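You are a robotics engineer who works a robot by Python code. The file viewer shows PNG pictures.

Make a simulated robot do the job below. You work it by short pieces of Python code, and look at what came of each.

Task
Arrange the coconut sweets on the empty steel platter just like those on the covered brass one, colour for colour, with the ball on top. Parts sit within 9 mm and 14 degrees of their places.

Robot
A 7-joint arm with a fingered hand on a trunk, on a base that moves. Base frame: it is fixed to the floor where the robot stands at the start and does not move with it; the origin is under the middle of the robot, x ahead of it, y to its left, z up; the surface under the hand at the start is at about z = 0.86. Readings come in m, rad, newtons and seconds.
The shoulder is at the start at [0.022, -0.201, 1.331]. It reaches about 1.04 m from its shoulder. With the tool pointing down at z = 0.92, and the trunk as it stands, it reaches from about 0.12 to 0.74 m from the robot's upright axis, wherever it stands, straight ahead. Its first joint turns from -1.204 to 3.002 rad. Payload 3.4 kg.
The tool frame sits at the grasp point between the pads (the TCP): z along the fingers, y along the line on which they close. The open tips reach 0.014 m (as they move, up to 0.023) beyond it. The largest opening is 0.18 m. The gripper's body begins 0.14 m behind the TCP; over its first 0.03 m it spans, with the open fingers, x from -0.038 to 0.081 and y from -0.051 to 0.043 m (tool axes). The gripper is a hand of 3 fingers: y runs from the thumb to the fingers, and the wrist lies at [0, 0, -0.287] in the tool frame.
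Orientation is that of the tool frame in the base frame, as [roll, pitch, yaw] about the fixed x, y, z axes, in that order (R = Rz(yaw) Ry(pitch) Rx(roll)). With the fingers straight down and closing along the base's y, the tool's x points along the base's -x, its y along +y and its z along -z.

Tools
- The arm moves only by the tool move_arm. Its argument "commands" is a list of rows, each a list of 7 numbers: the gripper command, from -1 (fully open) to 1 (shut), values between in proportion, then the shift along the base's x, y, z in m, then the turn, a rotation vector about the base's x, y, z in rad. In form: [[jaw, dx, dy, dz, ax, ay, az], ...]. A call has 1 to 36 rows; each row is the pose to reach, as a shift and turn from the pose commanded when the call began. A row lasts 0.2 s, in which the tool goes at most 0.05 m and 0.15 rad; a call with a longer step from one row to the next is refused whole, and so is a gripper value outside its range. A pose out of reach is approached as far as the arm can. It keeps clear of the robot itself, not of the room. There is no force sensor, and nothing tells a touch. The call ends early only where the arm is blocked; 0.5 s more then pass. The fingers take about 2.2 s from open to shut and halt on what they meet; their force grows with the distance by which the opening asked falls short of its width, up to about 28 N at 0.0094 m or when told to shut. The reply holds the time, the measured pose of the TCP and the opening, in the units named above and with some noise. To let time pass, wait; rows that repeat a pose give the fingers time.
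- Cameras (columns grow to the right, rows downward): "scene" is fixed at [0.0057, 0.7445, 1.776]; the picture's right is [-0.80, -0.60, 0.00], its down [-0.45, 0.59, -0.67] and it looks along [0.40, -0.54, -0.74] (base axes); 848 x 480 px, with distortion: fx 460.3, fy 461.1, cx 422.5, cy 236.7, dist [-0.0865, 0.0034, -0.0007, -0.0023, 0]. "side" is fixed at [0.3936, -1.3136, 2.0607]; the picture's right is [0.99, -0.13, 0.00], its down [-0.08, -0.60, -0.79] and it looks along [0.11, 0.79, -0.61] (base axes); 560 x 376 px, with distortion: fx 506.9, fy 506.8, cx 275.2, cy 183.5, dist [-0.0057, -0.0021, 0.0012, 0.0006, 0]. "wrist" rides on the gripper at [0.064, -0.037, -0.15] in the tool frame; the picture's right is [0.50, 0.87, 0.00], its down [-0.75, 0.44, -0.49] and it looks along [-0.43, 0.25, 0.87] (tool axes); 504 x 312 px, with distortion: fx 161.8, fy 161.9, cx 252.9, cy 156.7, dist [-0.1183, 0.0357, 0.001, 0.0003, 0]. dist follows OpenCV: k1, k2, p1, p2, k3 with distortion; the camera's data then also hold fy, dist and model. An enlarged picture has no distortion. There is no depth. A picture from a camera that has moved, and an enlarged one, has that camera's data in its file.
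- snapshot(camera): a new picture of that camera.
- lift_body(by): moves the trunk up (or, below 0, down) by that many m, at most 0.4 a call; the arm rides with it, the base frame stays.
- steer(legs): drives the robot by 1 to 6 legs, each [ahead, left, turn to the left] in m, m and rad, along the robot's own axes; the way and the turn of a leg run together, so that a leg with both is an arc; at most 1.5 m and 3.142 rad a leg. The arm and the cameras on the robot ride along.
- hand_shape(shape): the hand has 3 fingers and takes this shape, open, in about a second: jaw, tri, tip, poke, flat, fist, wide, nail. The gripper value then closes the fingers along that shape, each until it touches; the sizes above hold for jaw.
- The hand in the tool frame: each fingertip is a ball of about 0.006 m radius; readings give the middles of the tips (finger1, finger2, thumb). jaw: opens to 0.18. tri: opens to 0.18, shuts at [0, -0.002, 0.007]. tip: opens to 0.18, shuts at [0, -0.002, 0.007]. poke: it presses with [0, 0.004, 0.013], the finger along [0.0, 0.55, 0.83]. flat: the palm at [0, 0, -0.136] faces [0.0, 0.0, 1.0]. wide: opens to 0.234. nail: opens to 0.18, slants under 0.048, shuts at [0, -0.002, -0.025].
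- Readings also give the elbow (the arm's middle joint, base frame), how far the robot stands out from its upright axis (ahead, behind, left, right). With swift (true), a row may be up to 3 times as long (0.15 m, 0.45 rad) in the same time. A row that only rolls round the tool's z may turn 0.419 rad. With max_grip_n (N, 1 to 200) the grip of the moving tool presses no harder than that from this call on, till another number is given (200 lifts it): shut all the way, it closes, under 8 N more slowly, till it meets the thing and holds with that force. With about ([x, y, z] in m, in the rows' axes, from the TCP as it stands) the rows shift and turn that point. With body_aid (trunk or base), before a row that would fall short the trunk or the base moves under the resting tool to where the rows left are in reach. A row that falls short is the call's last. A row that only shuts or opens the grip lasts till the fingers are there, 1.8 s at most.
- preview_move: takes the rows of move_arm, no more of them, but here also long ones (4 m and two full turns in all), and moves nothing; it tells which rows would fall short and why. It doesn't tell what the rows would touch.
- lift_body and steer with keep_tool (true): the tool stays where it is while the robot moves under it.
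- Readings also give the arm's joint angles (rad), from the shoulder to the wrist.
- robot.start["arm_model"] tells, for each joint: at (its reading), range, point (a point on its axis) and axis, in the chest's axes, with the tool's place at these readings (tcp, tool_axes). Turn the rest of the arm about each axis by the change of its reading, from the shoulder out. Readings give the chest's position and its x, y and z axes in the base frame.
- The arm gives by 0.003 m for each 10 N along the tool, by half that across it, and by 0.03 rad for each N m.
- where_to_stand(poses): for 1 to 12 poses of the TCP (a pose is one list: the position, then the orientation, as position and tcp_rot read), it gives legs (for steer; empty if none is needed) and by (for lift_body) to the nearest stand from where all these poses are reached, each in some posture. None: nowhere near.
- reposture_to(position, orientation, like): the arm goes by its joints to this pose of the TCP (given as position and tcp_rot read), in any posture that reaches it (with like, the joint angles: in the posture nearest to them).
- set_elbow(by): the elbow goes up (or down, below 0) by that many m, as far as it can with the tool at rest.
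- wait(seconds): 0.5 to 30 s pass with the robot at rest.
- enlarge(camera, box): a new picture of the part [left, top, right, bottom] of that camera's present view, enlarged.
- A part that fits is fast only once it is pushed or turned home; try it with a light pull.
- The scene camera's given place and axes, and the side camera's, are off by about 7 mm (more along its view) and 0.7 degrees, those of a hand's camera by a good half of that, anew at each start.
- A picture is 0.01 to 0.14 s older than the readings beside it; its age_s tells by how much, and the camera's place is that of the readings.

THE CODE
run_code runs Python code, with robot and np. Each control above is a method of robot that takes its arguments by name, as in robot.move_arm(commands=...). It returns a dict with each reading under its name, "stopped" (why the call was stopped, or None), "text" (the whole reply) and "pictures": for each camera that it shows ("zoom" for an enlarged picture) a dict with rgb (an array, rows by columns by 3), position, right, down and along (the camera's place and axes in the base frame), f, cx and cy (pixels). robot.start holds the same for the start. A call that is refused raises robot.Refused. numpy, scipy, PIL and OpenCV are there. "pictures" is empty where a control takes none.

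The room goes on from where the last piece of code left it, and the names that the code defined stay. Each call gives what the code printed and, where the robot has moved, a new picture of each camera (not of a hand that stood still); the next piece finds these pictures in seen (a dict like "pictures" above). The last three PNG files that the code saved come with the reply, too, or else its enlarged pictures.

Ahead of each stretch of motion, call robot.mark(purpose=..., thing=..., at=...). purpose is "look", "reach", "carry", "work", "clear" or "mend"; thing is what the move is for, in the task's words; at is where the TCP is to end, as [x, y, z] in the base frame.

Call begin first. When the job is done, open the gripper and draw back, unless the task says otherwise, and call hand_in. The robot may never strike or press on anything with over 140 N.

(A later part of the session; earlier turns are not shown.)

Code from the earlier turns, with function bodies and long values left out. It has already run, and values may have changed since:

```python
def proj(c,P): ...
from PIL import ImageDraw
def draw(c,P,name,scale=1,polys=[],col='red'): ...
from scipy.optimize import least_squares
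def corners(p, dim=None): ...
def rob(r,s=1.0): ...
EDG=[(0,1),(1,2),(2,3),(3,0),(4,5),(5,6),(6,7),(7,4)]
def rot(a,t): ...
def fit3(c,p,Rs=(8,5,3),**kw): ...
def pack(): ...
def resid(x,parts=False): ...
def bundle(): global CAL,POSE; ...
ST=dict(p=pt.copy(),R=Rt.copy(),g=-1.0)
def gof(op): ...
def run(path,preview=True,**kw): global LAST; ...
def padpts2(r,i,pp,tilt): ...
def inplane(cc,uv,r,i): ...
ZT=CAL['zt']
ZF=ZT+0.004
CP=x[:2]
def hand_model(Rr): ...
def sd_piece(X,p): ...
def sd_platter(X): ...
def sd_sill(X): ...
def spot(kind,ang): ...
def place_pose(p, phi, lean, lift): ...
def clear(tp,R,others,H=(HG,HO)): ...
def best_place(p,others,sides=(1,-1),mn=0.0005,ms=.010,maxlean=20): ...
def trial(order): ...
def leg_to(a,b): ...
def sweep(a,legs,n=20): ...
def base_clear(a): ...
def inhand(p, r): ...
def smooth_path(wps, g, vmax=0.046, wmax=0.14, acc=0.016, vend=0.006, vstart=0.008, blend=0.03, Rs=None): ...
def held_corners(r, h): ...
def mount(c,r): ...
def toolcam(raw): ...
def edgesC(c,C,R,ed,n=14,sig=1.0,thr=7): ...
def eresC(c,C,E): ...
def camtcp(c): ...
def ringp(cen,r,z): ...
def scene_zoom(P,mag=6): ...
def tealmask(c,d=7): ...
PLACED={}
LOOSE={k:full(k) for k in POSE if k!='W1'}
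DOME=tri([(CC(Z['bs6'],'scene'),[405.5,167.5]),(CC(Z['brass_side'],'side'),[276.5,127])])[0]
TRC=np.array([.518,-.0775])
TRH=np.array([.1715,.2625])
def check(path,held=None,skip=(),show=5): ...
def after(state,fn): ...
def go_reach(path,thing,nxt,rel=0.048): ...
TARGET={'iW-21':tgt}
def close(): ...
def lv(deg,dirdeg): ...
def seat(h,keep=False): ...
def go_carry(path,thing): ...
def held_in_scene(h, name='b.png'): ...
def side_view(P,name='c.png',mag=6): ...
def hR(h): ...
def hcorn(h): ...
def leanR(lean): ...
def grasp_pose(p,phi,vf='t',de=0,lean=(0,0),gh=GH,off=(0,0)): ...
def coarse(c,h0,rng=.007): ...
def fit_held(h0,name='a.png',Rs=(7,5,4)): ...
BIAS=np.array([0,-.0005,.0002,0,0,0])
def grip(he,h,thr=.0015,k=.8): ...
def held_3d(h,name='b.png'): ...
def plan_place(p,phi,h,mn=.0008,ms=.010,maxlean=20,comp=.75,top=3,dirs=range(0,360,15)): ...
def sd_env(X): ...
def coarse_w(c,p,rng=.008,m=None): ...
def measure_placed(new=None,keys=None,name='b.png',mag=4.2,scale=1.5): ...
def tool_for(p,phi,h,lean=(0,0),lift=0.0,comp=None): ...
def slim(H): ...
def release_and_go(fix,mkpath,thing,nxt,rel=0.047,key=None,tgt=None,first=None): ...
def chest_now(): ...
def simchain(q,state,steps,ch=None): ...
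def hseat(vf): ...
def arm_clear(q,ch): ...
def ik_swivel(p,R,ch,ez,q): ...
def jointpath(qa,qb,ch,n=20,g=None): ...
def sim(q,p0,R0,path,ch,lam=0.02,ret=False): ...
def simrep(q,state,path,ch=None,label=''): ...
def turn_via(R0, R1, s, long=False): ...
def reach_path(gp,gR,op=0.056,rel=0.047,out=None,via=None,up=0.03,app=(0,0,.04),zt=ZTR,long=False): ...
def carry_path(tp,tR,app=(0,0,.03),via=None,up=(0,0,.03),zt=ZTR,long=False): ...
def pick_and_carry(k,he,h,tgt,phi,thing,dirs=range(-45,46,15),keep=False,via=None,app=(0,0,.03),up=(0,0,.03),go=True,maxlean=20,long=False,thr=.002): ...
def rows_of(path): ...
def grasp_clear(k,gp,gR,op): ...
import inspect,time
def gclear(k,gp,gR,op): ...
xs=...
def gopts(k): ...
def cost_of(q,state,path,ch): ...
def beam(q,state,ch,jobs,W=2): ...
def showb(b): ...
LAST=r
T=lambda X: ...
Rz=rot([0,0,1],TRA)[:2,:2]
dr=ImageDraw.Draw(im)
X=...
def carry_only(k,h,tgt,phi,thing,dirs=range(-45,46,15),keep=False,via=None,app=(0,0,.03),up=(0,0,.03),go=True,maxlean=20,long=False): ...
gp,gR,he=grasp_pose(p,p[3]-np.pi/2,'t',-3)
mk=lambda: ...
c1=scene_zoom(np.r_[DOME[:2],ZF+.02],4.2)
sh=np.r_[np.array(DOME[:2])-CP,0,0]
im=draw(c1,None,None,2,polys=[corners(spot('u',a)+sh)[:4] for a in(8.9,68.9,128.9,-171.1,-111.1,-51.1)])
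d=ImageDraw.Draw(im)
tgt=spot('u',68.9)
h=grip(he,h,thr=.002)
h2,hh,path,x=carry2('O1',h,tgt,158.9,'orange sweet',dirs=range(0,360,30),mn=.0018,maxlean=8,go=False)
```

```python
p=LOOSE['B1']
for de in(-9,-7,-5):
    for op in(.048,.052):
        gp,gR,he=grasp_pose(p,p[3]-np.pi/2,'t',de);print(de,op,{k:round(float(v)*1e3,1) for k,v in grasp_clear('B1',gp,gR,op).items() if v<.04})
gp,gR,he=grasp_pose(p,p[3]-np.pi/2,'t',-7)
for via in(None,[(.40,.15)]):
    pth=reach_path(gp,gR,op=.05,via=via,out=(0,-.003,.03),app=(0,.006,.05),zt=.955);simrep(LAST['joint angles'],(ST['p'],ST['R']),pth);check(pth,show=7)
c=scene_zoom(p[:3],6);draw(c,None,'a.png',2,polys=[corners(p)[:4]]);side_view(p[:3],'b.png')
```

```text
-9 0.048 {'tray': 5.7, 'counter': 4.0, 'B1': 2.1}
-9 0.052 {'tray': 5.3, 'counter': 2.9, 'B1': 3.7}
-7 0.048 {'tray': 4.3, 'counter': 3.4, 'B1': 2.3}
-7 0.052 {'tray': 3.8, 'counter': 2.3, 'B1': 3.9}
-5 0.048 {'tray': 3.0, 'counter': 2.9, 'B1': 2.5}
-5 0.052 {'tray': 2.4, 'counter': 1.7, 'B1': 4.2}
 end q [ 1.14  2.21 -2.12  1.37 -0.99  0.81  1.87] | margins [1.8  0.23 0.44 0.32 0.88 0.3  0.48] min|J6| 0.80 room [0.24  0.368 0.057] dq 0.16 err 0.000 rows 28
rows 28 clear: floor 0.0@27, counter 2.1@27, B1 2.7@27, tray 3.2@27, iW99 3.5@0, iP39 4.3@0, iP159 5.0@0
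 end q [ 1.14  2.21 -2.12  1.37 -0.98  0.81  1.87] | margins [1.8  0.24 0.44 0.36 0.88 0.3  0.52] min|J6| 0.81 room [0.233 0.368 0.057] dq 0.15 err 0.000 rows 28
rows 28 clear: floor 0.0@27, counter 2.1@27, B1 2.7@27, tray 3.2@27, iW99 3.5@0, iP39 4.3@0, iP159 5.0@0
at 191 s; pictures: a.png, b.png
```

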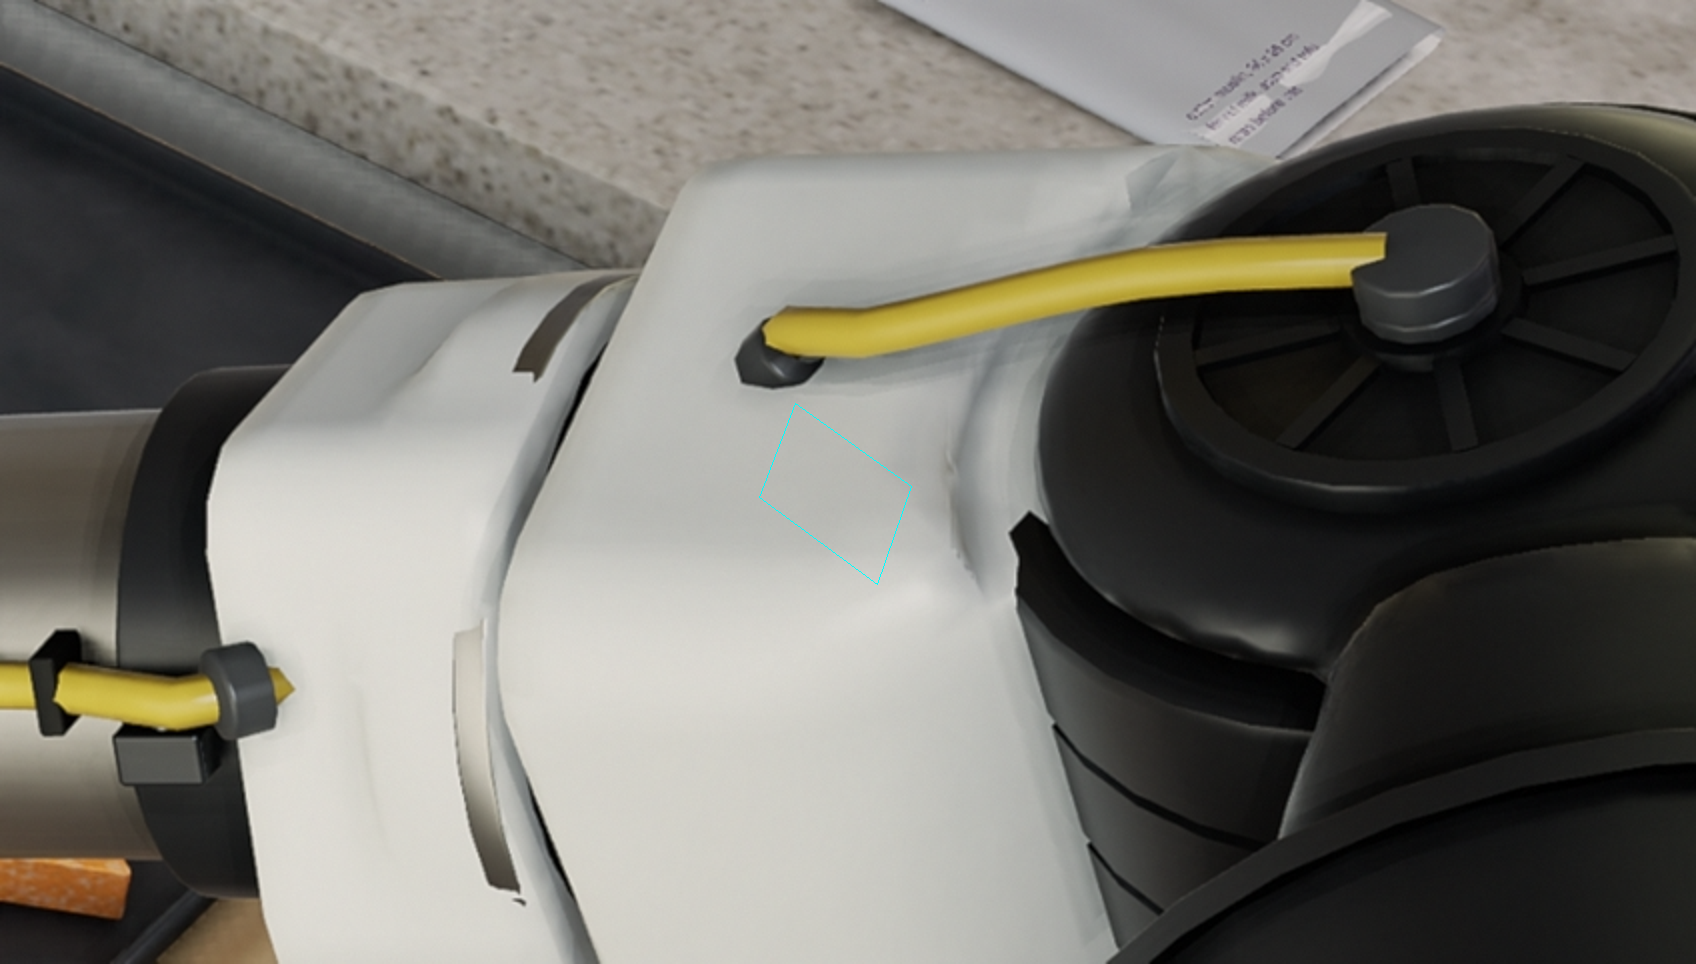

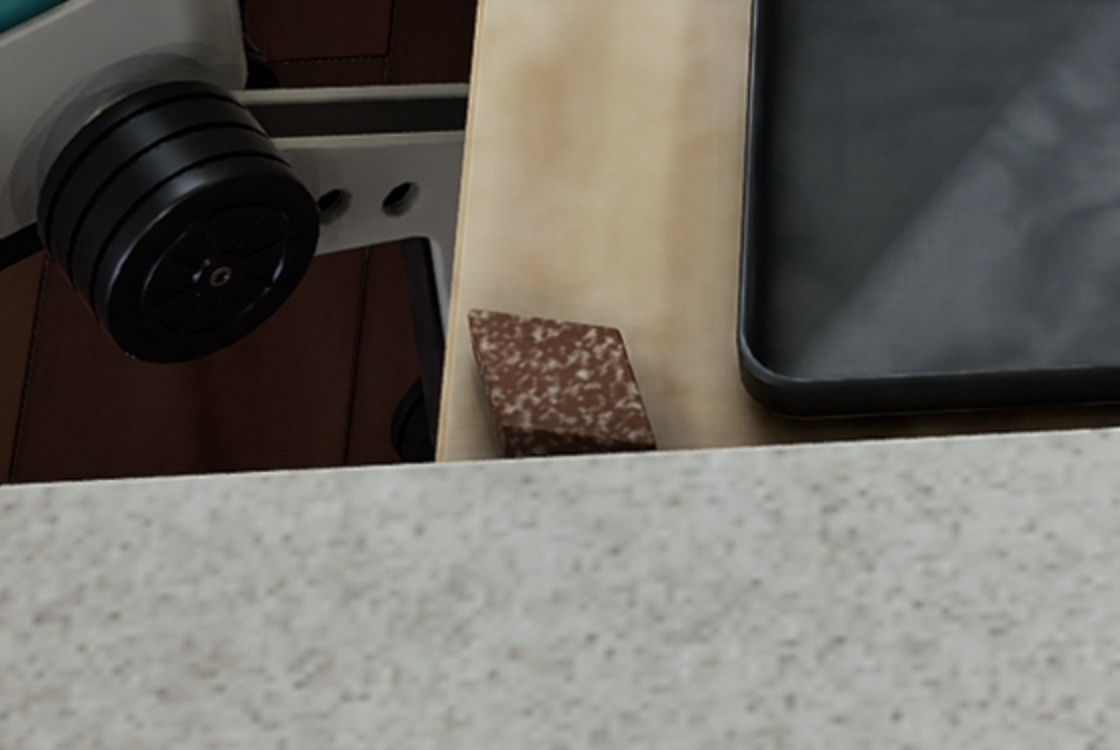

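```python
gp,gR,he=grasp_pose(p,p[3]-np.pi/2,'t',-9);o=np.array([0,.003,.018]);gph=gp+o
r=release_and_go(np.array([.0032,0,0]),lambda:reach_path(gph,gR,op=.05,out=(0,-.003,.03),app=(0,.008,.035),zt=.955),'orange sweet','brown sweet',key='uO69',tgt=tgt,first=.040)
heh=he+np.r_[gR.T@-o,0,0,0];h=fit_held(heh+BIAS);c=measure_placed('uO69')
```

```text
rows 27 clear: uO69 2.4@0, iP39 3.9@0, iP159 4.0@0, iW99 4.1@0, oG69 5.2@0, counter 5.6@26
t 192.2 stop None poserr mm [ 0.4 -1.1  1.2] rot [-0.004 -0.003 -0.   ] w 0.0463 q [1.14, 0.377, -1.182, 1.222, -1.988, 1.597, 1.689] el [0.4173, 0.2633, 1.184]
t 198.9 stop None poserr mm [ 0.9  0.2 -0.7] rot [ 0.006 -0.     0.005] w 0.0488 q [1.082, 2.248, -2.054, 1.421, -0.983, 0.815, 1.922] el [0.0434, -0.1809, 1.4201]
held mm [ 1.5 -2.  20.9] deg [-0.8 -0.7 -9. ] | vs expected [ 0.1  0.8 -0.7] [-0.8 -0.7  0. ] 60 0.44
iW-21 (0.1,-0.1) -0.3° n59 e0.17
oG69 (-0.5,-3.6) -0.3° n33 e0.02
oY129 (0.9,0.2) -0.8° n41 e0.20
iW99 (-4.7,-1.2) -2.1° n42 e0.12
iP159 (2.2,-0.4) 2.1° n54 e0.05
iW-141 (-0.2,-0.5) 1.6° n60 e0.23
iP-81 (0.6,1.1) 0.4° n52 e0.23
oG-51 (0.9,0.6) -0.5° n60 e0.21
oY-111 (-0.4,1.6) 2.6° n50 e0.24
iP39 (-2.2,-0.7) 1.9° n22 e0.09
oY9 (-0.3,1.1) -2.0° n60 e0.25
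oG-171 (0.7,-0.9) 0.0° n47 e0.24
uO69 (2.5,-1.1) 1.5° n59 e0.20
at 199 s; pictures: scene, wrist, side, a.png, b.png
```

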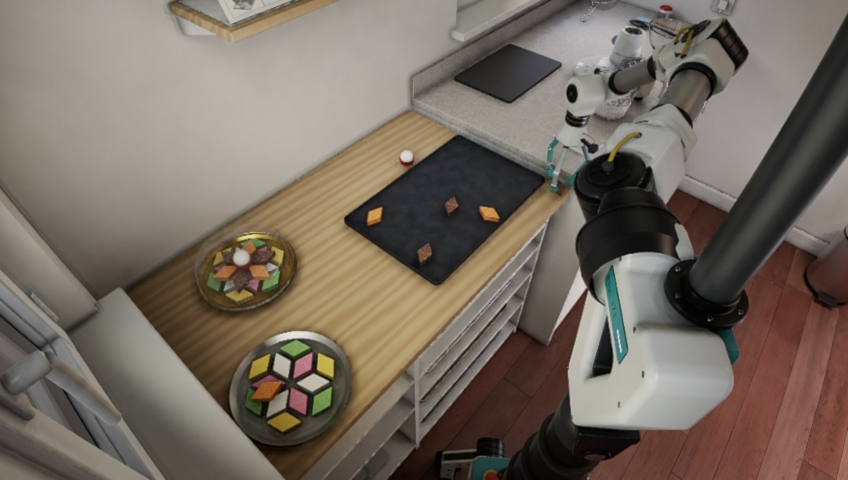

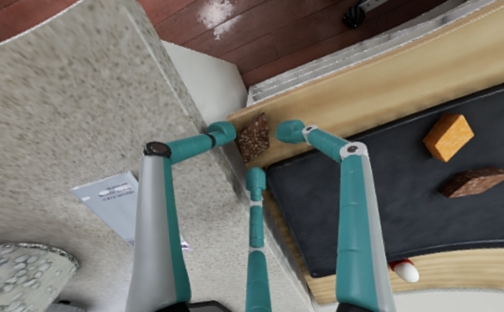

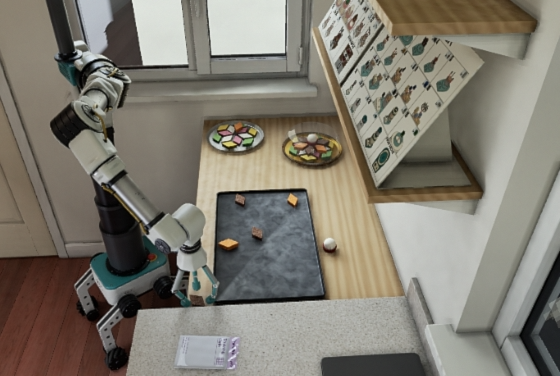

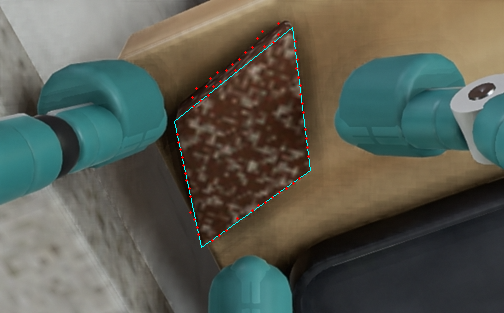

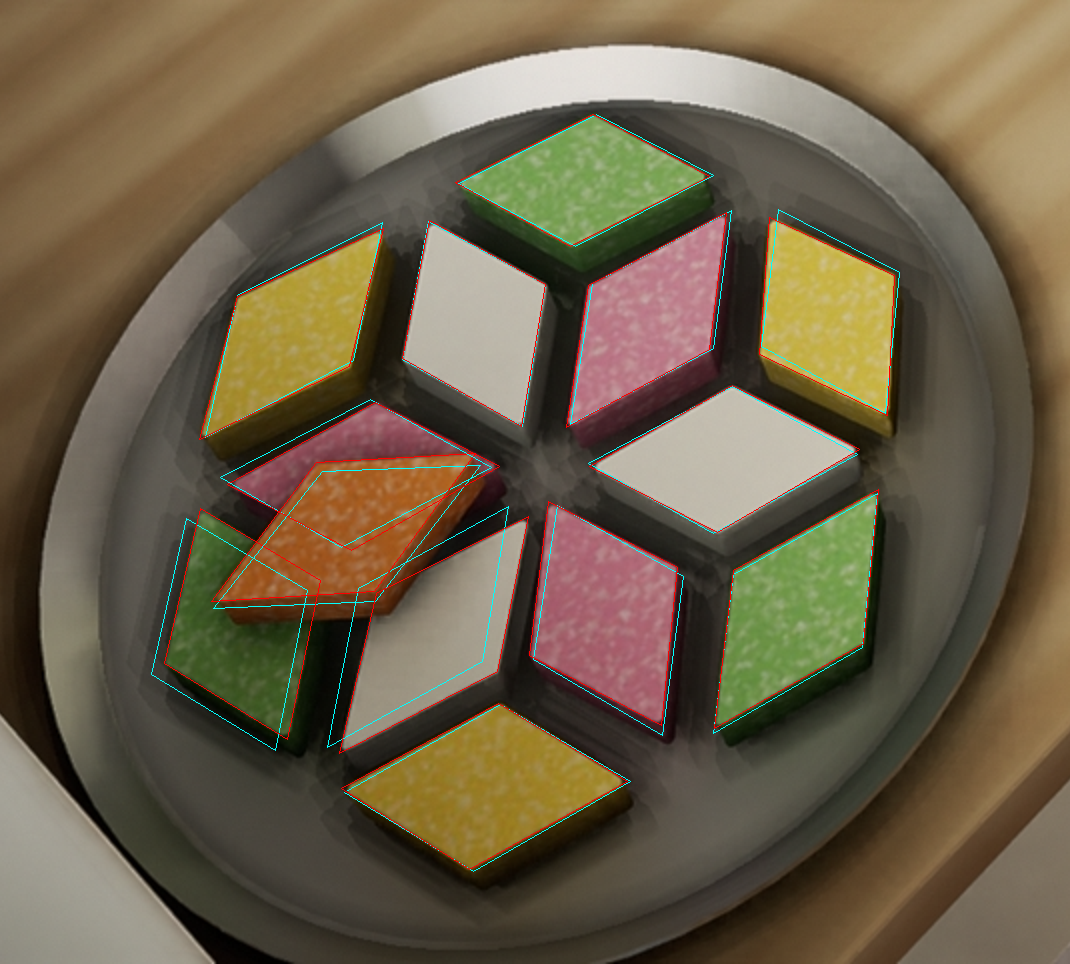

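```python
raw=robot.enlarge(camera='wrist',box=[150,80,320,230])['pictures']['zoom'];c=toolcam(raw)
d=ST['R']@(h-heh-BIAS)[:3];pt=ST['p']-d;print('hand off',(-d*1e3).round(1))
T=lambda X:(np.array(X)-pt)@ST['R']+BIAS[:3]
xs=np.linspace(.2,.4,41);im=draw(c,None,None,2.5,polys=[hcorn(h)[:4]]);dr=ImageDraw.Draw(im)
for z,col in((.903,'red'),(.873,'yellow')):
    for u,v in (proj(c,T(np.c_[xs,-.358-.066*(xs-.3),np.full(41,z)]))+.5)*2.5-.5: dr.ellipse([u-2,v-2,u+2,v+2],fill=col)
aa=np.radians(np.linspace(180,270,10));X=np.c_[(np.c_[np.cos(aa),np.sin(aa)]*.02-(TRH-.02))@Rz.T+TRC,np.full(10,ZT+.011)]
for u,v in (proj(c,T(X))+.5)*2.5-.5: dr.ellipse([u-2,v-2,u+2,v+2],fill='lime')
im.save('a.png');side_view(ST['p'],'b.png')
```

```text
hand off [-0.6 -0.6 -0.7]
Traceback (most recent call last):
  File "code111", line 4, in <module>
    xs=np.linspace(.2,.4,41);im=draw(c,None,None,2.5,polys=[hcorn(h)[:4]]);dr=ImageDraw.Draw(im)
                                ~~~~^^^^^^^^^^^^^^^^^^^^^^^^^^^^^^^^^^^^^^
  File "code4", line 8, in draw
    im=Image.fromarray(c['rgb']).resize((c['rgb'].shape[1]*scale,c['rgb'].shape[0]*scale),Image.BICUBIC);d=ImageDraw.Draw(im)
TypeError: 'float' object cannot be interpreted as an integer
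at 199 s; pictures: 386_zoom.png
```

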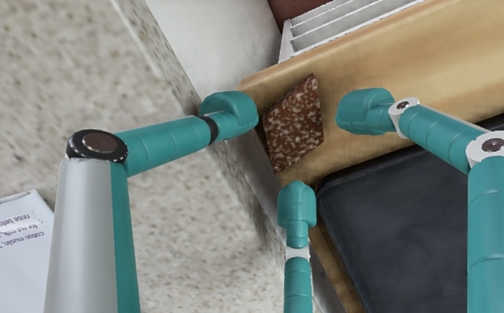

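```python
xs=np.linspace(.2,.4,41);im=draw(c,None,None,3,polys=[hcorn(h)[:4]]);dr=ImageDraw.Draw(im)
for z,col in((.903,'red'),(.873,'yellow')):
    for u,v in (proj(c,T(np.c_[xs,-.358-.066*(xs-.3),np.full(41,z)]))+.5)*3-.5: dr.ellipse([u-2,v-2,u+2,v+2],fill=col)
aa=np.radians(np.linspace(180,270,10));X=np.c_[(np.c_[np.cos(aa),np.sin(aa)]*.02-(TRH-.02))@Rz.T+TRC,np.full(10,ZT+.011)]
for u,v in (proj(c,T(X))+.5)*3-.5: dr.ellipse([u-2,v-2,u+2,v+2],fill='lime')
im.save('a.png');side_view(ST['p'],'b.png')
```

```text
at 199 s; pictures: a.png, b.png
```

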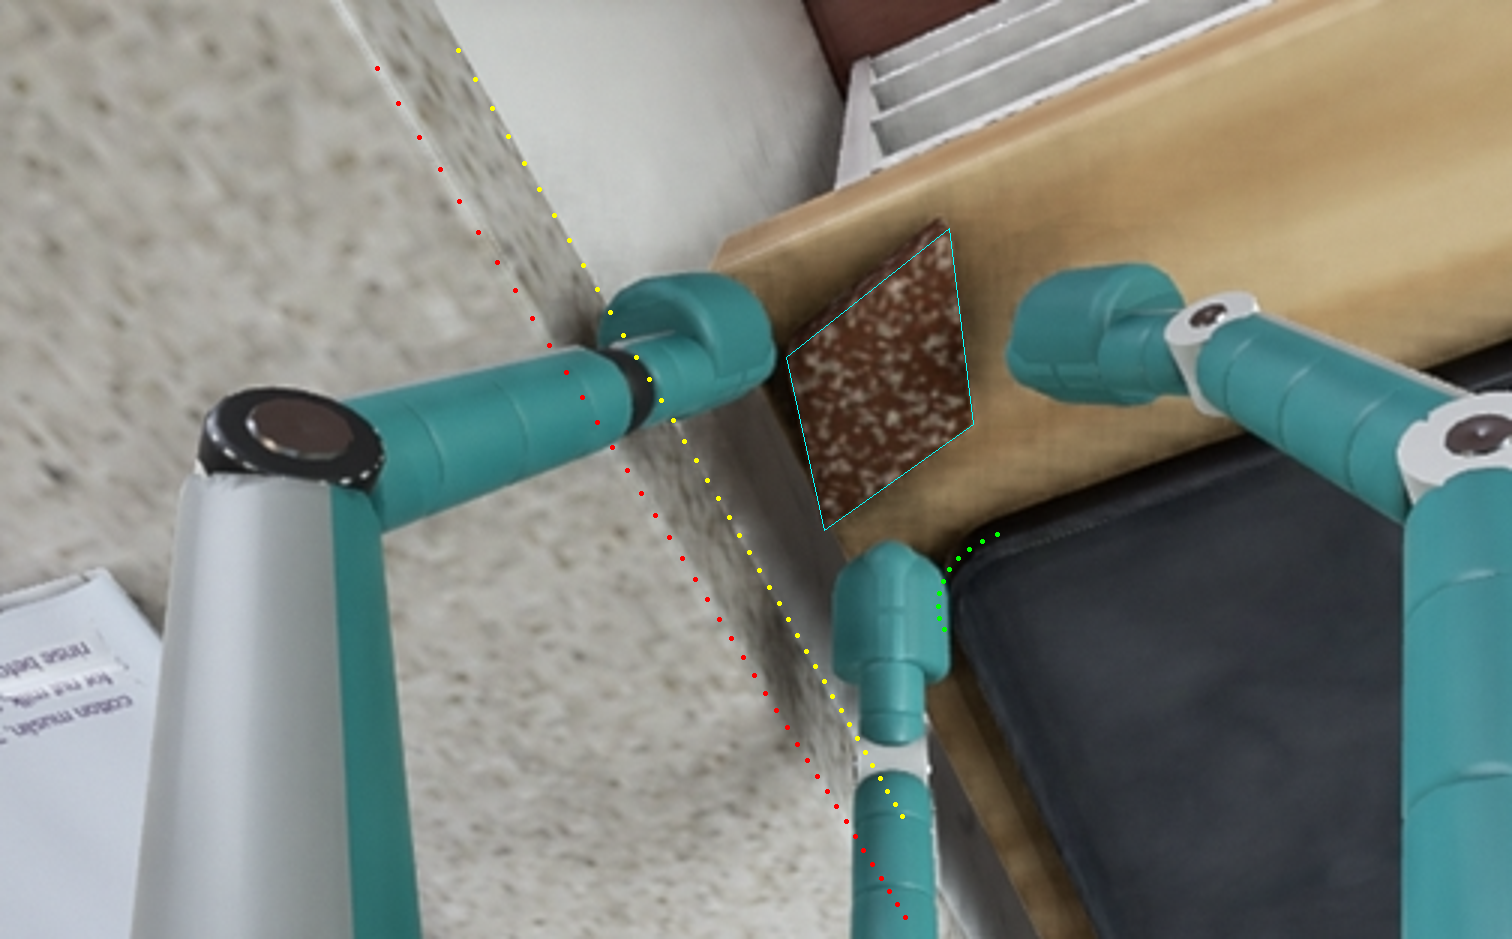

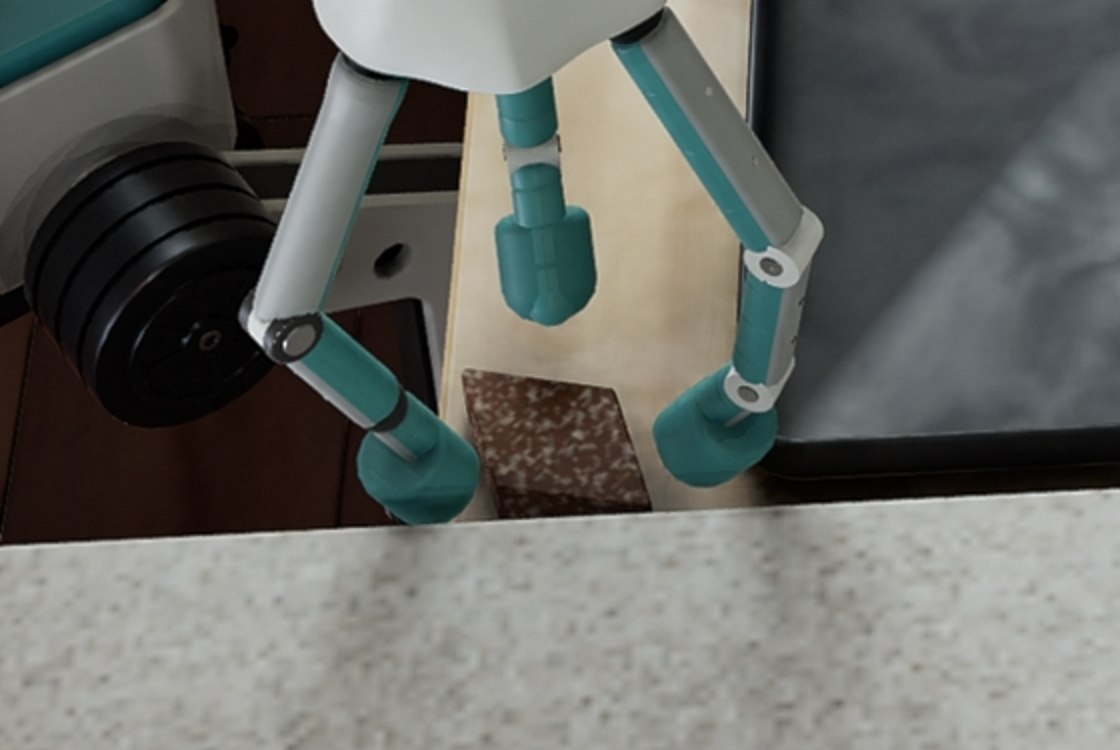

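```python
d[2]=.0003;g=ST['g'];R=ST['R'];base=gp+d*[.8,.8,1]
path=[(base+[0,.001,.012],R,g),(base+[0,.0003,.005],R,g),(base,R,g),(base,R,1.0)]
robot.mark(purpose='reach',thing='brown sweet',at=[float(v) for v in path[-1][0]]);r=run(path,max_grip_n=5);print(r['fingertips']);h=fit_held(he+BIAS)
tgt=spot('u',128.9)
h2,hh,path,x=carry2('B1',h,tgt,218.9,'brown sweet',dirs=range(-45,46,15),mn=.0015,go=False,long=True,up=(0,.004,.035),via=[(.40,.15)])
```

```text
t 201.2 stop None poserr mm [ 0.8  0.3 -0.4] rot [ 0.006 -0.     0.005] w 0.0366 q [1.131, 2.222, -2.105, 1.389, -0.99, 0.799, 1.916] el [0.0476, -0.185, 1.4055]
[[0.0205, 0.014, 0.0073], [-0.0189, 0.0129, 0.0069], [-0.0002, -0.0236, 0.0071]]
held mm [3.3 0.4 3.6] deg [-0.3 -0.5 -3.5] | vs expected [-0.6  1.5  0.1] [-0.3 -0.5  5.5] 62 0.43
lean 10 dir 0 lift 1.5 fall 4.8 clr [ 1.9 16.8 49.9]
rows 30 clear: iP159 1.1@29, uO69 1.3@28, floor 1.7@0, oY129 1.8@28, iW99 5.0@28, tray 6.0@0, counter 6.4@0
 end q [ 1.15  0.45 -1.3   1.54 -2.08  1.52  0.92] | margins [1.78 0.23 0.48 0.31 0.78 0.41 1.07] min|J6| 0.79 room [0.264 0.42  0.094] dq 0.14 err 0.000 rows 29
not carried []
at 201 s; pictures: scene, wrist, side, a.png
```

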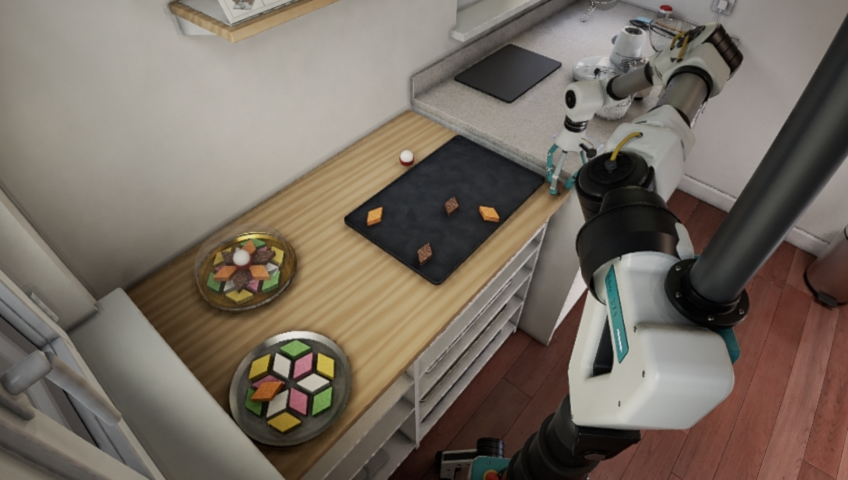

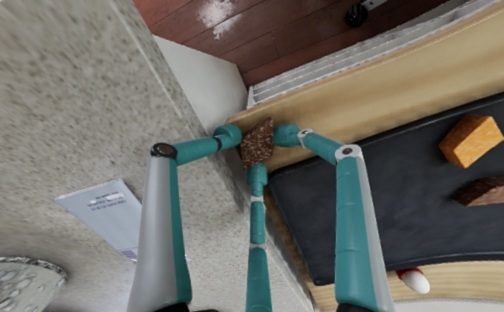

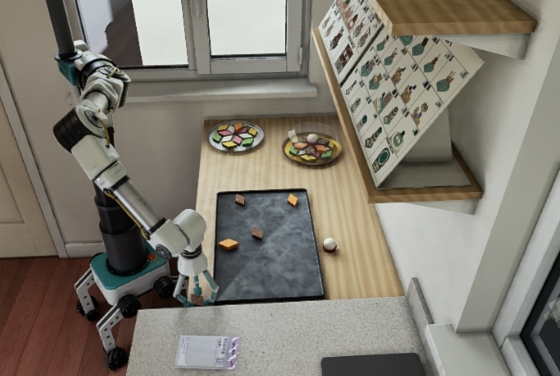

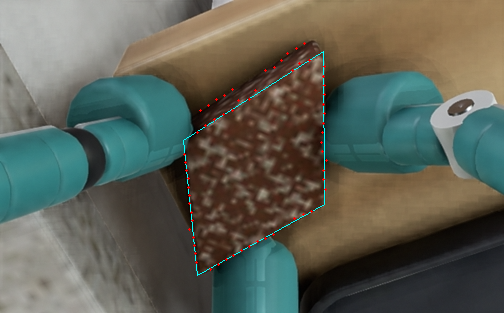

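```python
HOV=.004
def seat(h,keep=False):
    x=h.copy();x[1]=min(x[1]-.0004,-.0007);x[2]+=.0005
    if not keep: x[3:5]=0
    return x
def carry3(k,h,tgt,phi,thing,dirs=range(-45,46,15),via=None,app=(0,0,.028),up=(0,0,.03),go=True,maxlean=20,long=False,mn=.0015):
    LOOSE.pop(k,None);hh=seat(h)
    tp,tR=plan_place(tgt,np.radians(phi),hh,dirs=dirs,top=1,maxlean=maxlean,mn=mn)
    path=carry_path(tp+[0,0,HOV],tR,via=via,app=app,up=up,long=long,zt=.952);b=check(path+[(tp,tR,1.0),(tp,tR,gof(.046))],held=hh,show=8)
    simrep(LAST['joint angles'],(ST['p'],ST['R']),path)
    bad=[kk for kk,v in b.items() if v[0]<(-.001 if kk in PLACED or kk in('floor','platter') or v[1]==0 else .001)]
    if bad or not go or abs(h[2]-.0035)>.002: print('not carried',bad);return h,hh,path,None
    go_carry(path,thing);h2=fit_held(hh,name='a.png');return h2,hh,path,held_3d(hh)
h2,hh,path,x=carry3('B1',h,tgt,218.9,'brown sweet',long=True,up=(0,.004,.035),via=[(.40,.15)])
```

```text
lean 10 dir 0 lift 1.0 fall 4.3 clr [ 1.9 16.7 51. ]
rows 31 clear: iP159 0.9@29, uO69 1.2@29, floor 1.4@0, oY129 1.7@29, iW99 4.5@29, tray 6.0@0, counter 6.4@0, iW-141 7.0@30
 end q [ 1.15  0.45 -1.29  1.55 -2.09  1.53  0.92] | margins [1.79 0.22 0.48 0.3  0.78 0.38 1.07] min|J6| 0.80 room [0.263 0.42  0.095] dq 0.14 err 0.000 rows 29
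t 208.2 stop None poserr mm [ 0.5 -0.3 -0.6] rot [ 0.001 -0.004  0.   ] w 0.0361 q [1.15, 0.464, -1.29, 1.585, -2.096, 1.536, 0.944] el [0.4213, 0.232, 1.1862]
[[0.0211, 0.0122, 0.006], [-0.0196, 0.0104, 0.0067], [-0.0002, -0.0236, 0.0071]]
held mm [ 2.7 -0.6  4.6] deg [ 0.2  0.7 -1.8] | vs expected [-0.6  0.1  0.5] [0.2 0.7 1.6] 64 0.39
fixed cams: held off mm [ 2.7  1.3 -0.3] yaw -2.1 [22, 0] 0.18
at 208 s; pictures: scene, wrist, side, a.png, b.png
```

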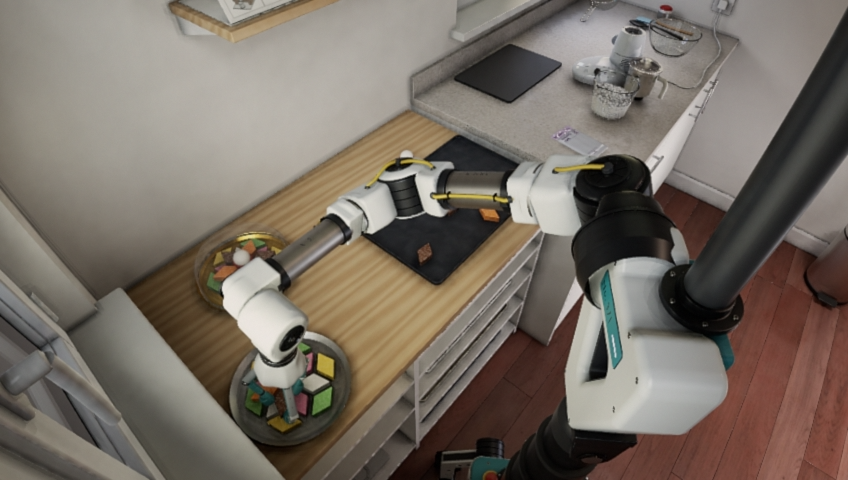

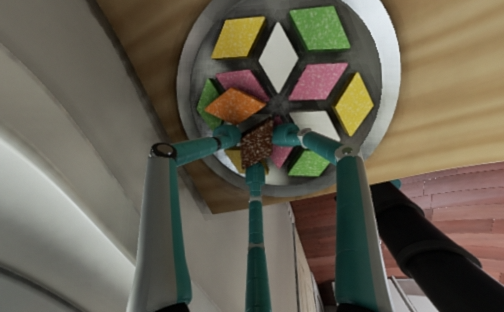

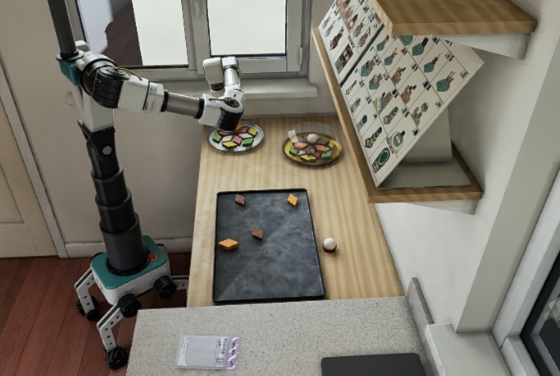

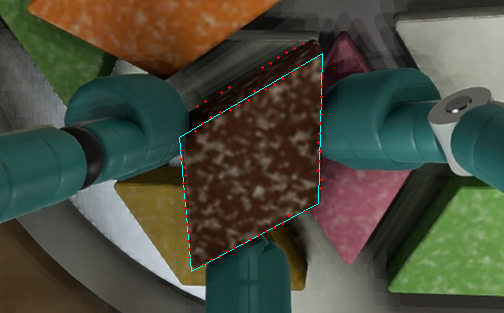

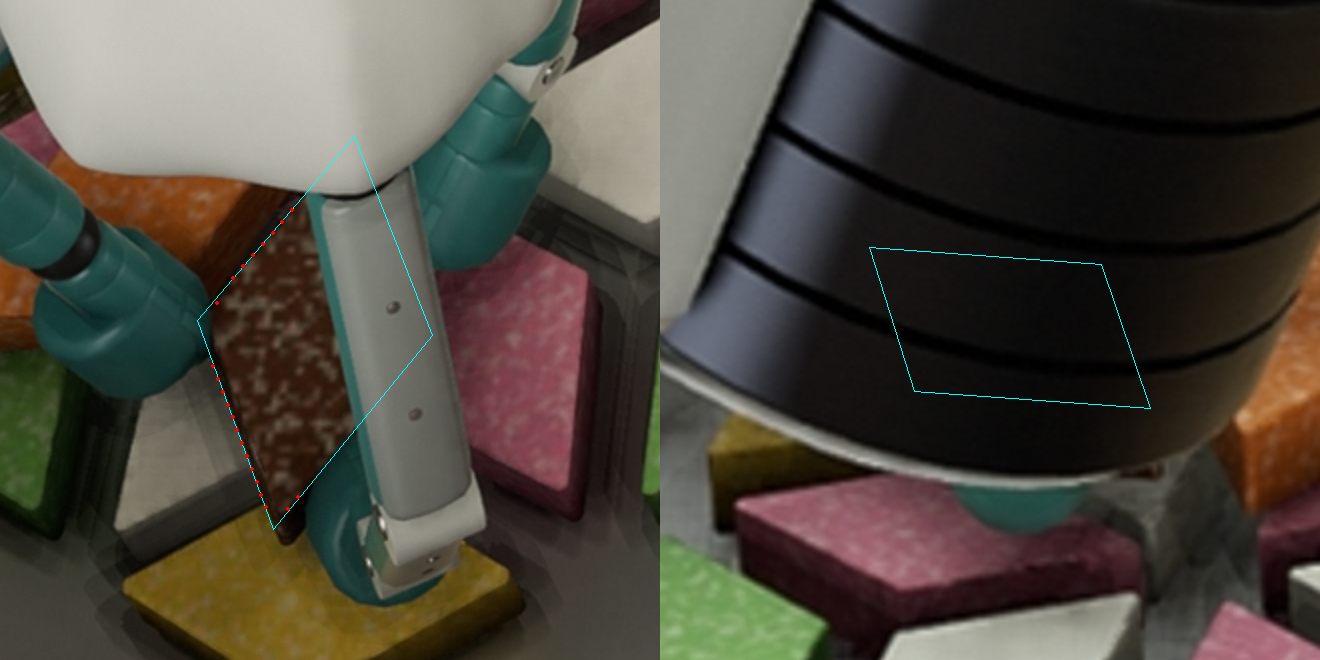

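```python
def hand_off(keys,held=None,box=[170,20,380,160],name='a.png'):
    raw=robot.enlarge(camera='wrist',box=box)['pictures']['zoom'];c=toolcam(raw);m=tealmask(c,5);x=np.zeros(4)
    TT=lambda X,x:(X-ST['p']-x[:3])@(rot([0,0,1],x[3])@ST['R'])+BIAS[:3]
    import cv2
    for Rr in(6,4,3):
        Es=[]
        for k in keys:
            E=edgesC(c,TT(corners(PLACED[k]),x),Rr,EDG[:4])
            if len(E):
                occ=m.copy().astype(np.uint8)
                oc=[TT(corners(v),x) for kk,v in PLACED.items() if kk!=k and v[2]>PLACED[k][2]+.005]+([hcorn(held)] if held is not None else [])
                for X in oc:
                    hull=cv2.convexHull(proj(c,X).round().astype(np.int32));cv2.fillConvexPoly(occ,hull,1);cv2.polylines(occ,[hull],True,1,7)
                E=E[occ[E[:,3].astype(int).clip(0,m.shape[0]-1),E[:,2].astype(int).clip(0,m.shape[1]-1)]==0]
            Es.append(E)
        rr=least_squares(lambda x:np.r_[np.concatenate([rob(eresC(c,TT(corners(PLACED[k]),x),E),.7) for k,E in zip(keys,Es) if len(E)]),x/[.01,.01,.003,.03]],x,x_scale=[.001,.001,.001,.01]);x=rr.x
    im=draw(c,None,None,2,polys=[TT(corners(PLACED[k]),x)[:4] for k in keys]);d=ImageDraw.Draw(im)
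    for E in Es:
        for e in E: u,v=(e[2:]+.5)*2-.5;d.ellipse([u-1.5,v-1.5,u+1.5,v+1.5],fill='red')
    im.save(name);print('hand off mm',(x[:3]*1e3).round(1),'yaw %.1f'%np.degrees(x[3]),[len(E) for E in Es],np.median(abs(rr.fun[:-4])).round(2));return x
xo=hand_off(['uO69','iW-21','iP-81','iW-141','oY-111','oG-51','oY9','iP159','oG-171'],held=h2)
print('piece off',((xo[:3]+ST['R']@(h2-hh)[:3])*1e3).round(1))
```

```text
hand off mm [3.5 0.4 0.7] yaw -0.1 [45, 56, 56, 38, 56, 39, 56, 14, 7] 0.24
piece off [3.2 0.9 0.2]
at 208 s; pictures: a.png
```

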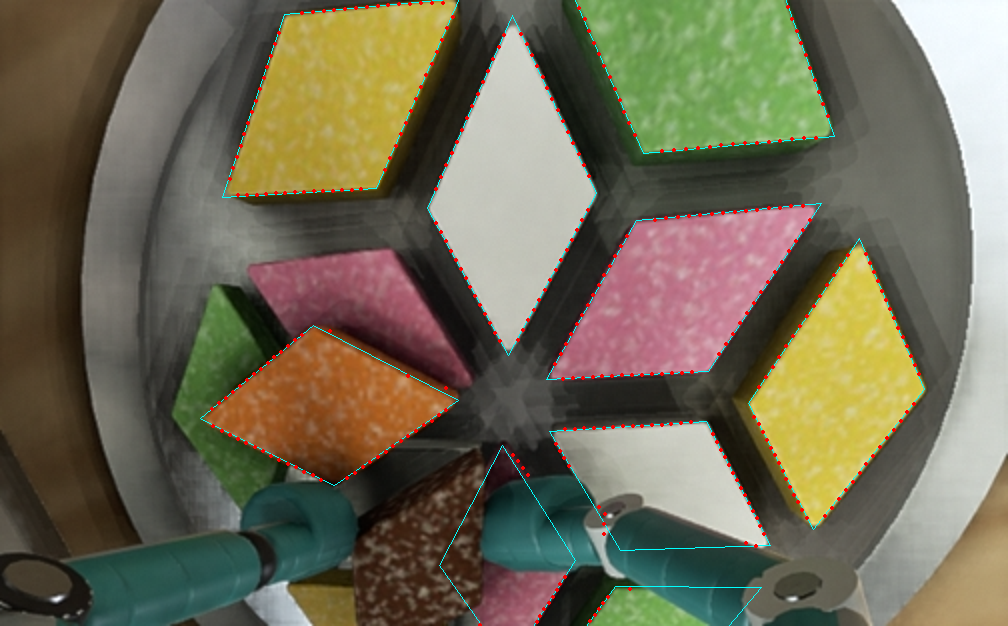

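```python
p=LOOSE['B2'];gp,gR,he=grasp_pose(p,p[3]+np.pi/2,'t',0)
mk=lambda:reach_path(gp,gR,zt=.952);simrep(LAST['joint angles'],(ST['p'],ST['R']),mk())
r=release_and_go(np.array([.0031,.0008,HOV+.0003]),mk,'brown sweet','brown sweet',key='uB129',tgt=tgt,first=.040,rel=.046)
h=fit_held(he+BIAS);c=measure_placed('uB129')
```

```text
end q [ 0.89  1.82 -1.5   1.6  -1.41  0.96 -0.14] | margins [1.78 0.69 1.07 0.49 0.77 0.4  2.04] min|J6| 0.96 room [0.204 0.363 0.093] dq 0.12 err 0.000 rows 21
rows 21 clear: floor 0.3@20, iP159 2.9@0, oY129 3.4@0, uB129 3.8@0, uO69 3.9@0, B2 6.3@20
t 209.5 stop None poserr mm [ 0.2 -0.  -0.1] rot [ 0.001 -0.004  0.   ] w 0.0446 q [1.143, 0.466, -1.295, 1.592, -2.103, 1.532, 0.951] el [0.4185, 0.2306, 1.181]
t 214.8 stop None poserr mm [ 0.4 -0.8 -1.2] rot [ 0.    -0.003  0.006] w 0.0547 q [0.82, 1.819, -1.429, 1.613, -1.407, 0.967, -0.12] el [0.2127, -0.1594, 1.3728]
held mm [-6.5  4.8  3.5] deg [0.7 0.2 0.4] | vs expected [-6.5  5.3 -0.1] [0.7 0.2 0.4] 56 0.43
iW-21 (0.1,-0.1) -0.3° n60 e0.24
oG69 (-0.4,-3.6) -0.3° n33 e0.01
oY129 (0.9,0.2) -0.8° n38 e0.23
iW99 (-4.7,-1.0) -2.0° n23 e0.25
iP159 (2.2,-0.5) 1.9° n40 e0.02
iW-141 (-0.2,-0.5) 1.6° n60 e0.23
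iP-81 (0.6,1.1) 0.4° n50 e0.22
oG-51 (0.9,0.6) -0.4° n60 e0.20
oY-111 (-0.4,1.6) 2.6° n50 e0.24
iP39 (-2.1,-0.6) 1.9° n24 e0.07
oY9 (-0.3,1.1) -2.0° n60 e0.25
oG-171 (0.7,-0.9) 0.0° n44 e0.03
uO69 (2.6,-1.1) 1.6° n59 e0.04
uB129 (0.0,-2.3) -2.2° n44 e0.26
at 215 s; pictures: scene, wrist, side, a.png, b.png
```

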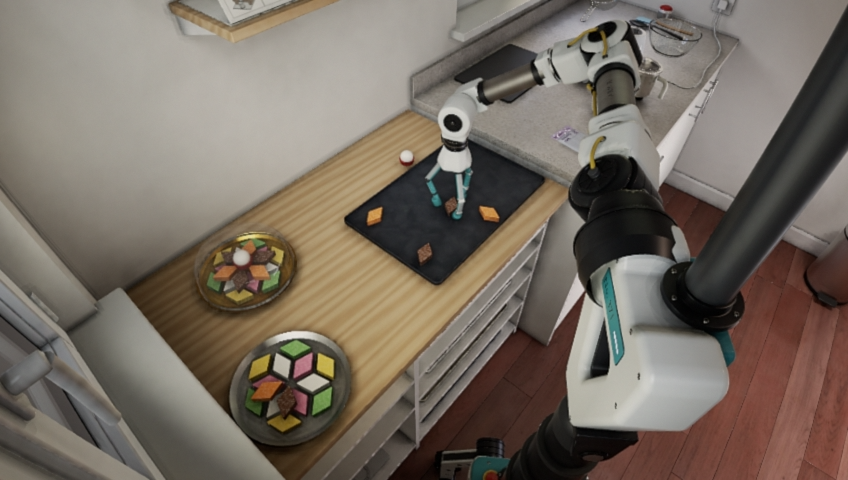

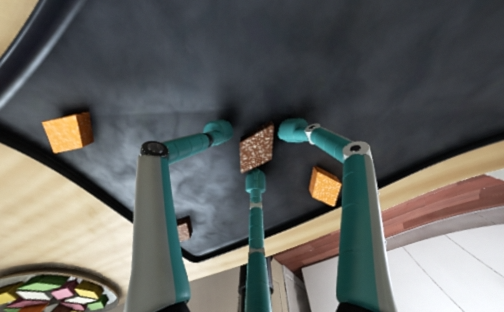

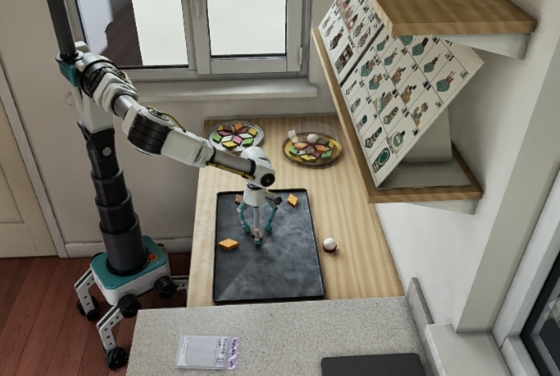

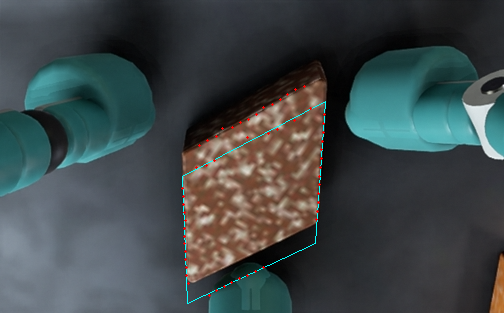

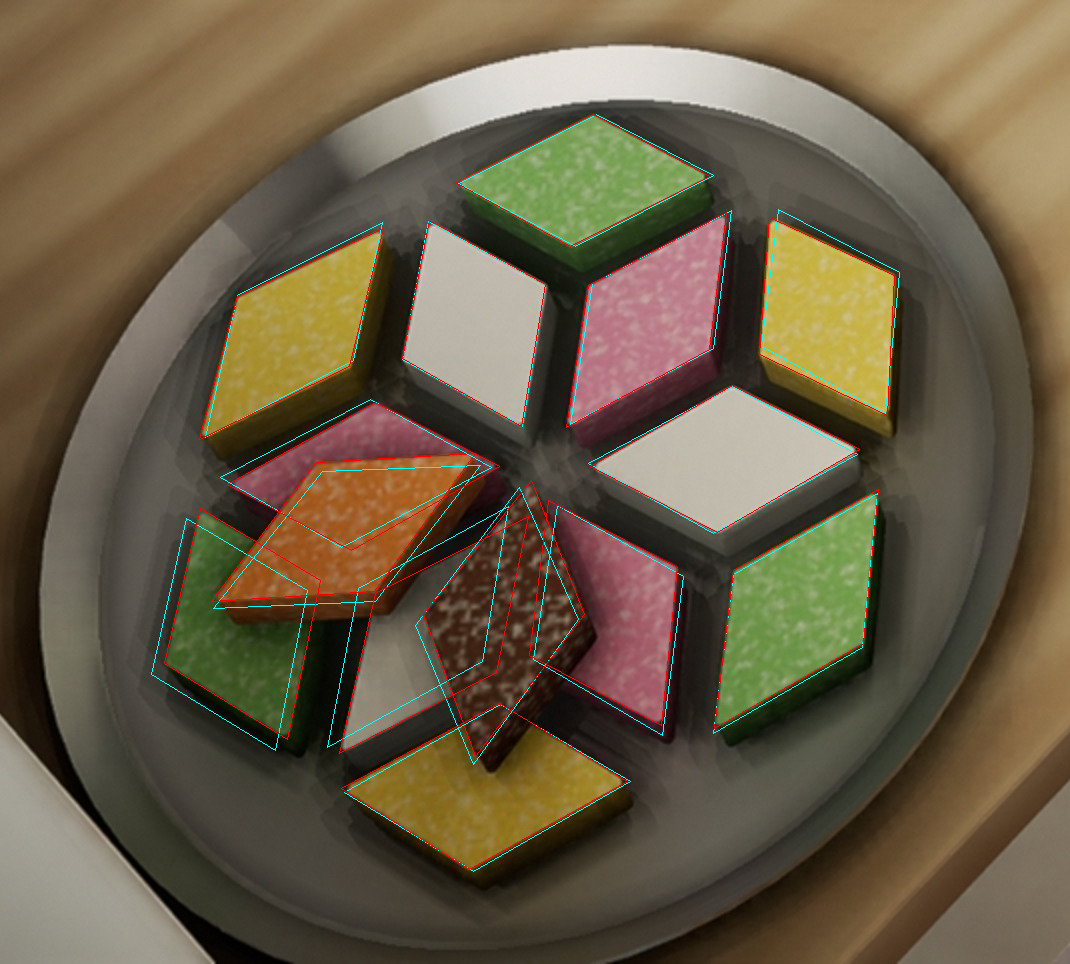

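```python
def fit_top(h0,name='a.png',Rs=(10,6,4),zprior=.0007):
    raw=robot.enlarge(camera='wrist',box=[205,108,307,180])['pictures']['zoom'];c=toolcam(raw);h=h0.copy();m=tealmask(c,5)
    for R in Rs:
        E=edgesC(c,hcorn(h),R,EDG[:4],sig=1.5);E=E[~m[E[:,3].astype(int).clip(0,m.shape[0]-1),E[:,2].astype(int).clip(0,m.shape[1]-1)].astype(bool)]
        rr=least_squares(lambda x:np.r_[rob(eresC(c,hcorn(x),E))/1.5,(x-h0)/[.01,.01,zprior,.015,.015,.2]],h,x_scale='jac');h=rr.x
    im=draw(c,None,None,2,polys=[hcorn(h)[:4]]);d=ImageDraw.Draw(im)
    for e in E: u,v=(e[2:]+.5)*2-.5;d.ellipse([u-1.5,v-1.5,u+1.5,v+1.5],fill='red')
    im.save(name);print('top fit mm',(h[:3]*1e3).round(1),'deg',np.degrees(h[3:]).round(1),len(E),np.median(abs(rr.fun[:-6]*1.5)).round(2));return h
h=fit_top(he+BIAS+[0,.002,0,0,0,0])
```

```text
top fit mm [-1.   1.6  3.4] deg [0.3 0.1 0.4] 56 0.24
at 215 s; pictures: a.png
```

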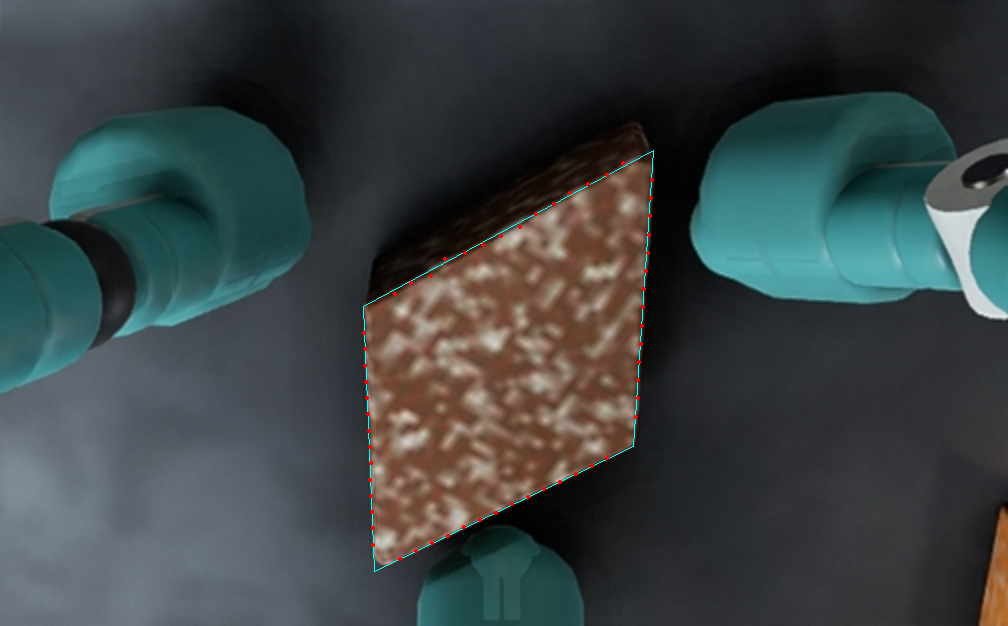

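```python
robot.mark(purpose='reach',thing='brown sweet',at=[float(v) for v in gp])
h_=grip(he,h,thr=.002);h=fit_top(he+BIAS)
tgt=spot('u',8.9)
h2,hh,path,x=carry3('B2',h,tgt,-81.1,'brown sweet')
if x is not None:
    h2=fit_top(hh,name='c.png');xo=hand_off([k for k in PLACED],held=h2);print('piece off',((xo[:3]+ST['R']@(h2-hh)[:3])*1e3).round(1))
```

```text
t 216.7 stop None poserr mm [-0.1  0.  -1.3] rot [ 0.    -0.003  0.006] w 0.0355 q [0.819, 1.822, -1.431, 1.621, -1.408, 0.963, -0.117] el [0.211, -0.1584, 1.3726]
[[0.0202, 0.0139, 0.0069], [-0.0167, 0.01, 0.0062], [0.0008, -0.0238, 0.0067]]
held mm [-1.5  1.   2.9] deg [-0.2 -0.3  6.7] | vs expected [-1.5  1.5 -0.6] [-0.2 -0.3  6.7] 54 0.49
top fit mm [ 3.8 -1.2  3.2] deg [ 0.  -0.1  6.9] 45 0.26
lean 14 dir 0 lift 1.5 fall 6.0 clr [ 1.8 15.6 70.3]
rows 22 clear: iP-81 1.0@21, iW-21 1.4@20, floor 1.5@0, uO69 1.7@20, oY9 1.9@21, iP39 7.2@20, platter 14.8@21, uB129 21.1@18
 end q [ 1.11  0.61 -1.19  1.39 -1.84  1.37 -0.65] | margins [1.82 0.7  1.14 0.62 1.02 0.57 2.35] min|J6| 0.98 room [0.195 0.333 0.155] dq 0.11 err 0.000 rows 20
t 221.6 stop None poserr mm [ 0.1 -0.8 -0.9] rot [ 0.002 -0.006  0.001] w 0.0348 q [1.114, 0.621, -1.201, 1.396, -1.841, 1.37, -0.642] el [0.4192, 0.1709, 1.1883]
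[[0.0213, 0.0131, 0.0066], [-0.0168, 0.0098, 0.0071], [0.0008, -0.0238, 0.0067]]
held mm [ 4.4 -1.5  4.5] deg [-0.4 -0.1  4. ] | vs expected [0.6 0.1 0.8] [-0.4 -0.1 -2.9] 61 0.31
fixed cams: held off mm [ 2.7  0.2 -0.5] yaw 2.0 [26, 27] 0.47
top fit mm [ 4.7 -1.6  4.1] deg [0.1 0.2 3.8] 37 0.29
hand off mm [ 1.   0.2 -0.6] yaw -0.0 [9, 44, 21, 15, 0, 0, 4, 22, 4, 18, 32, 0, 38, 4] 0.43
piece off [ 1.8  0.5 -0.9]
at 222 s; pictures: scene, wrist, side, b.png, c.png, a.png
```

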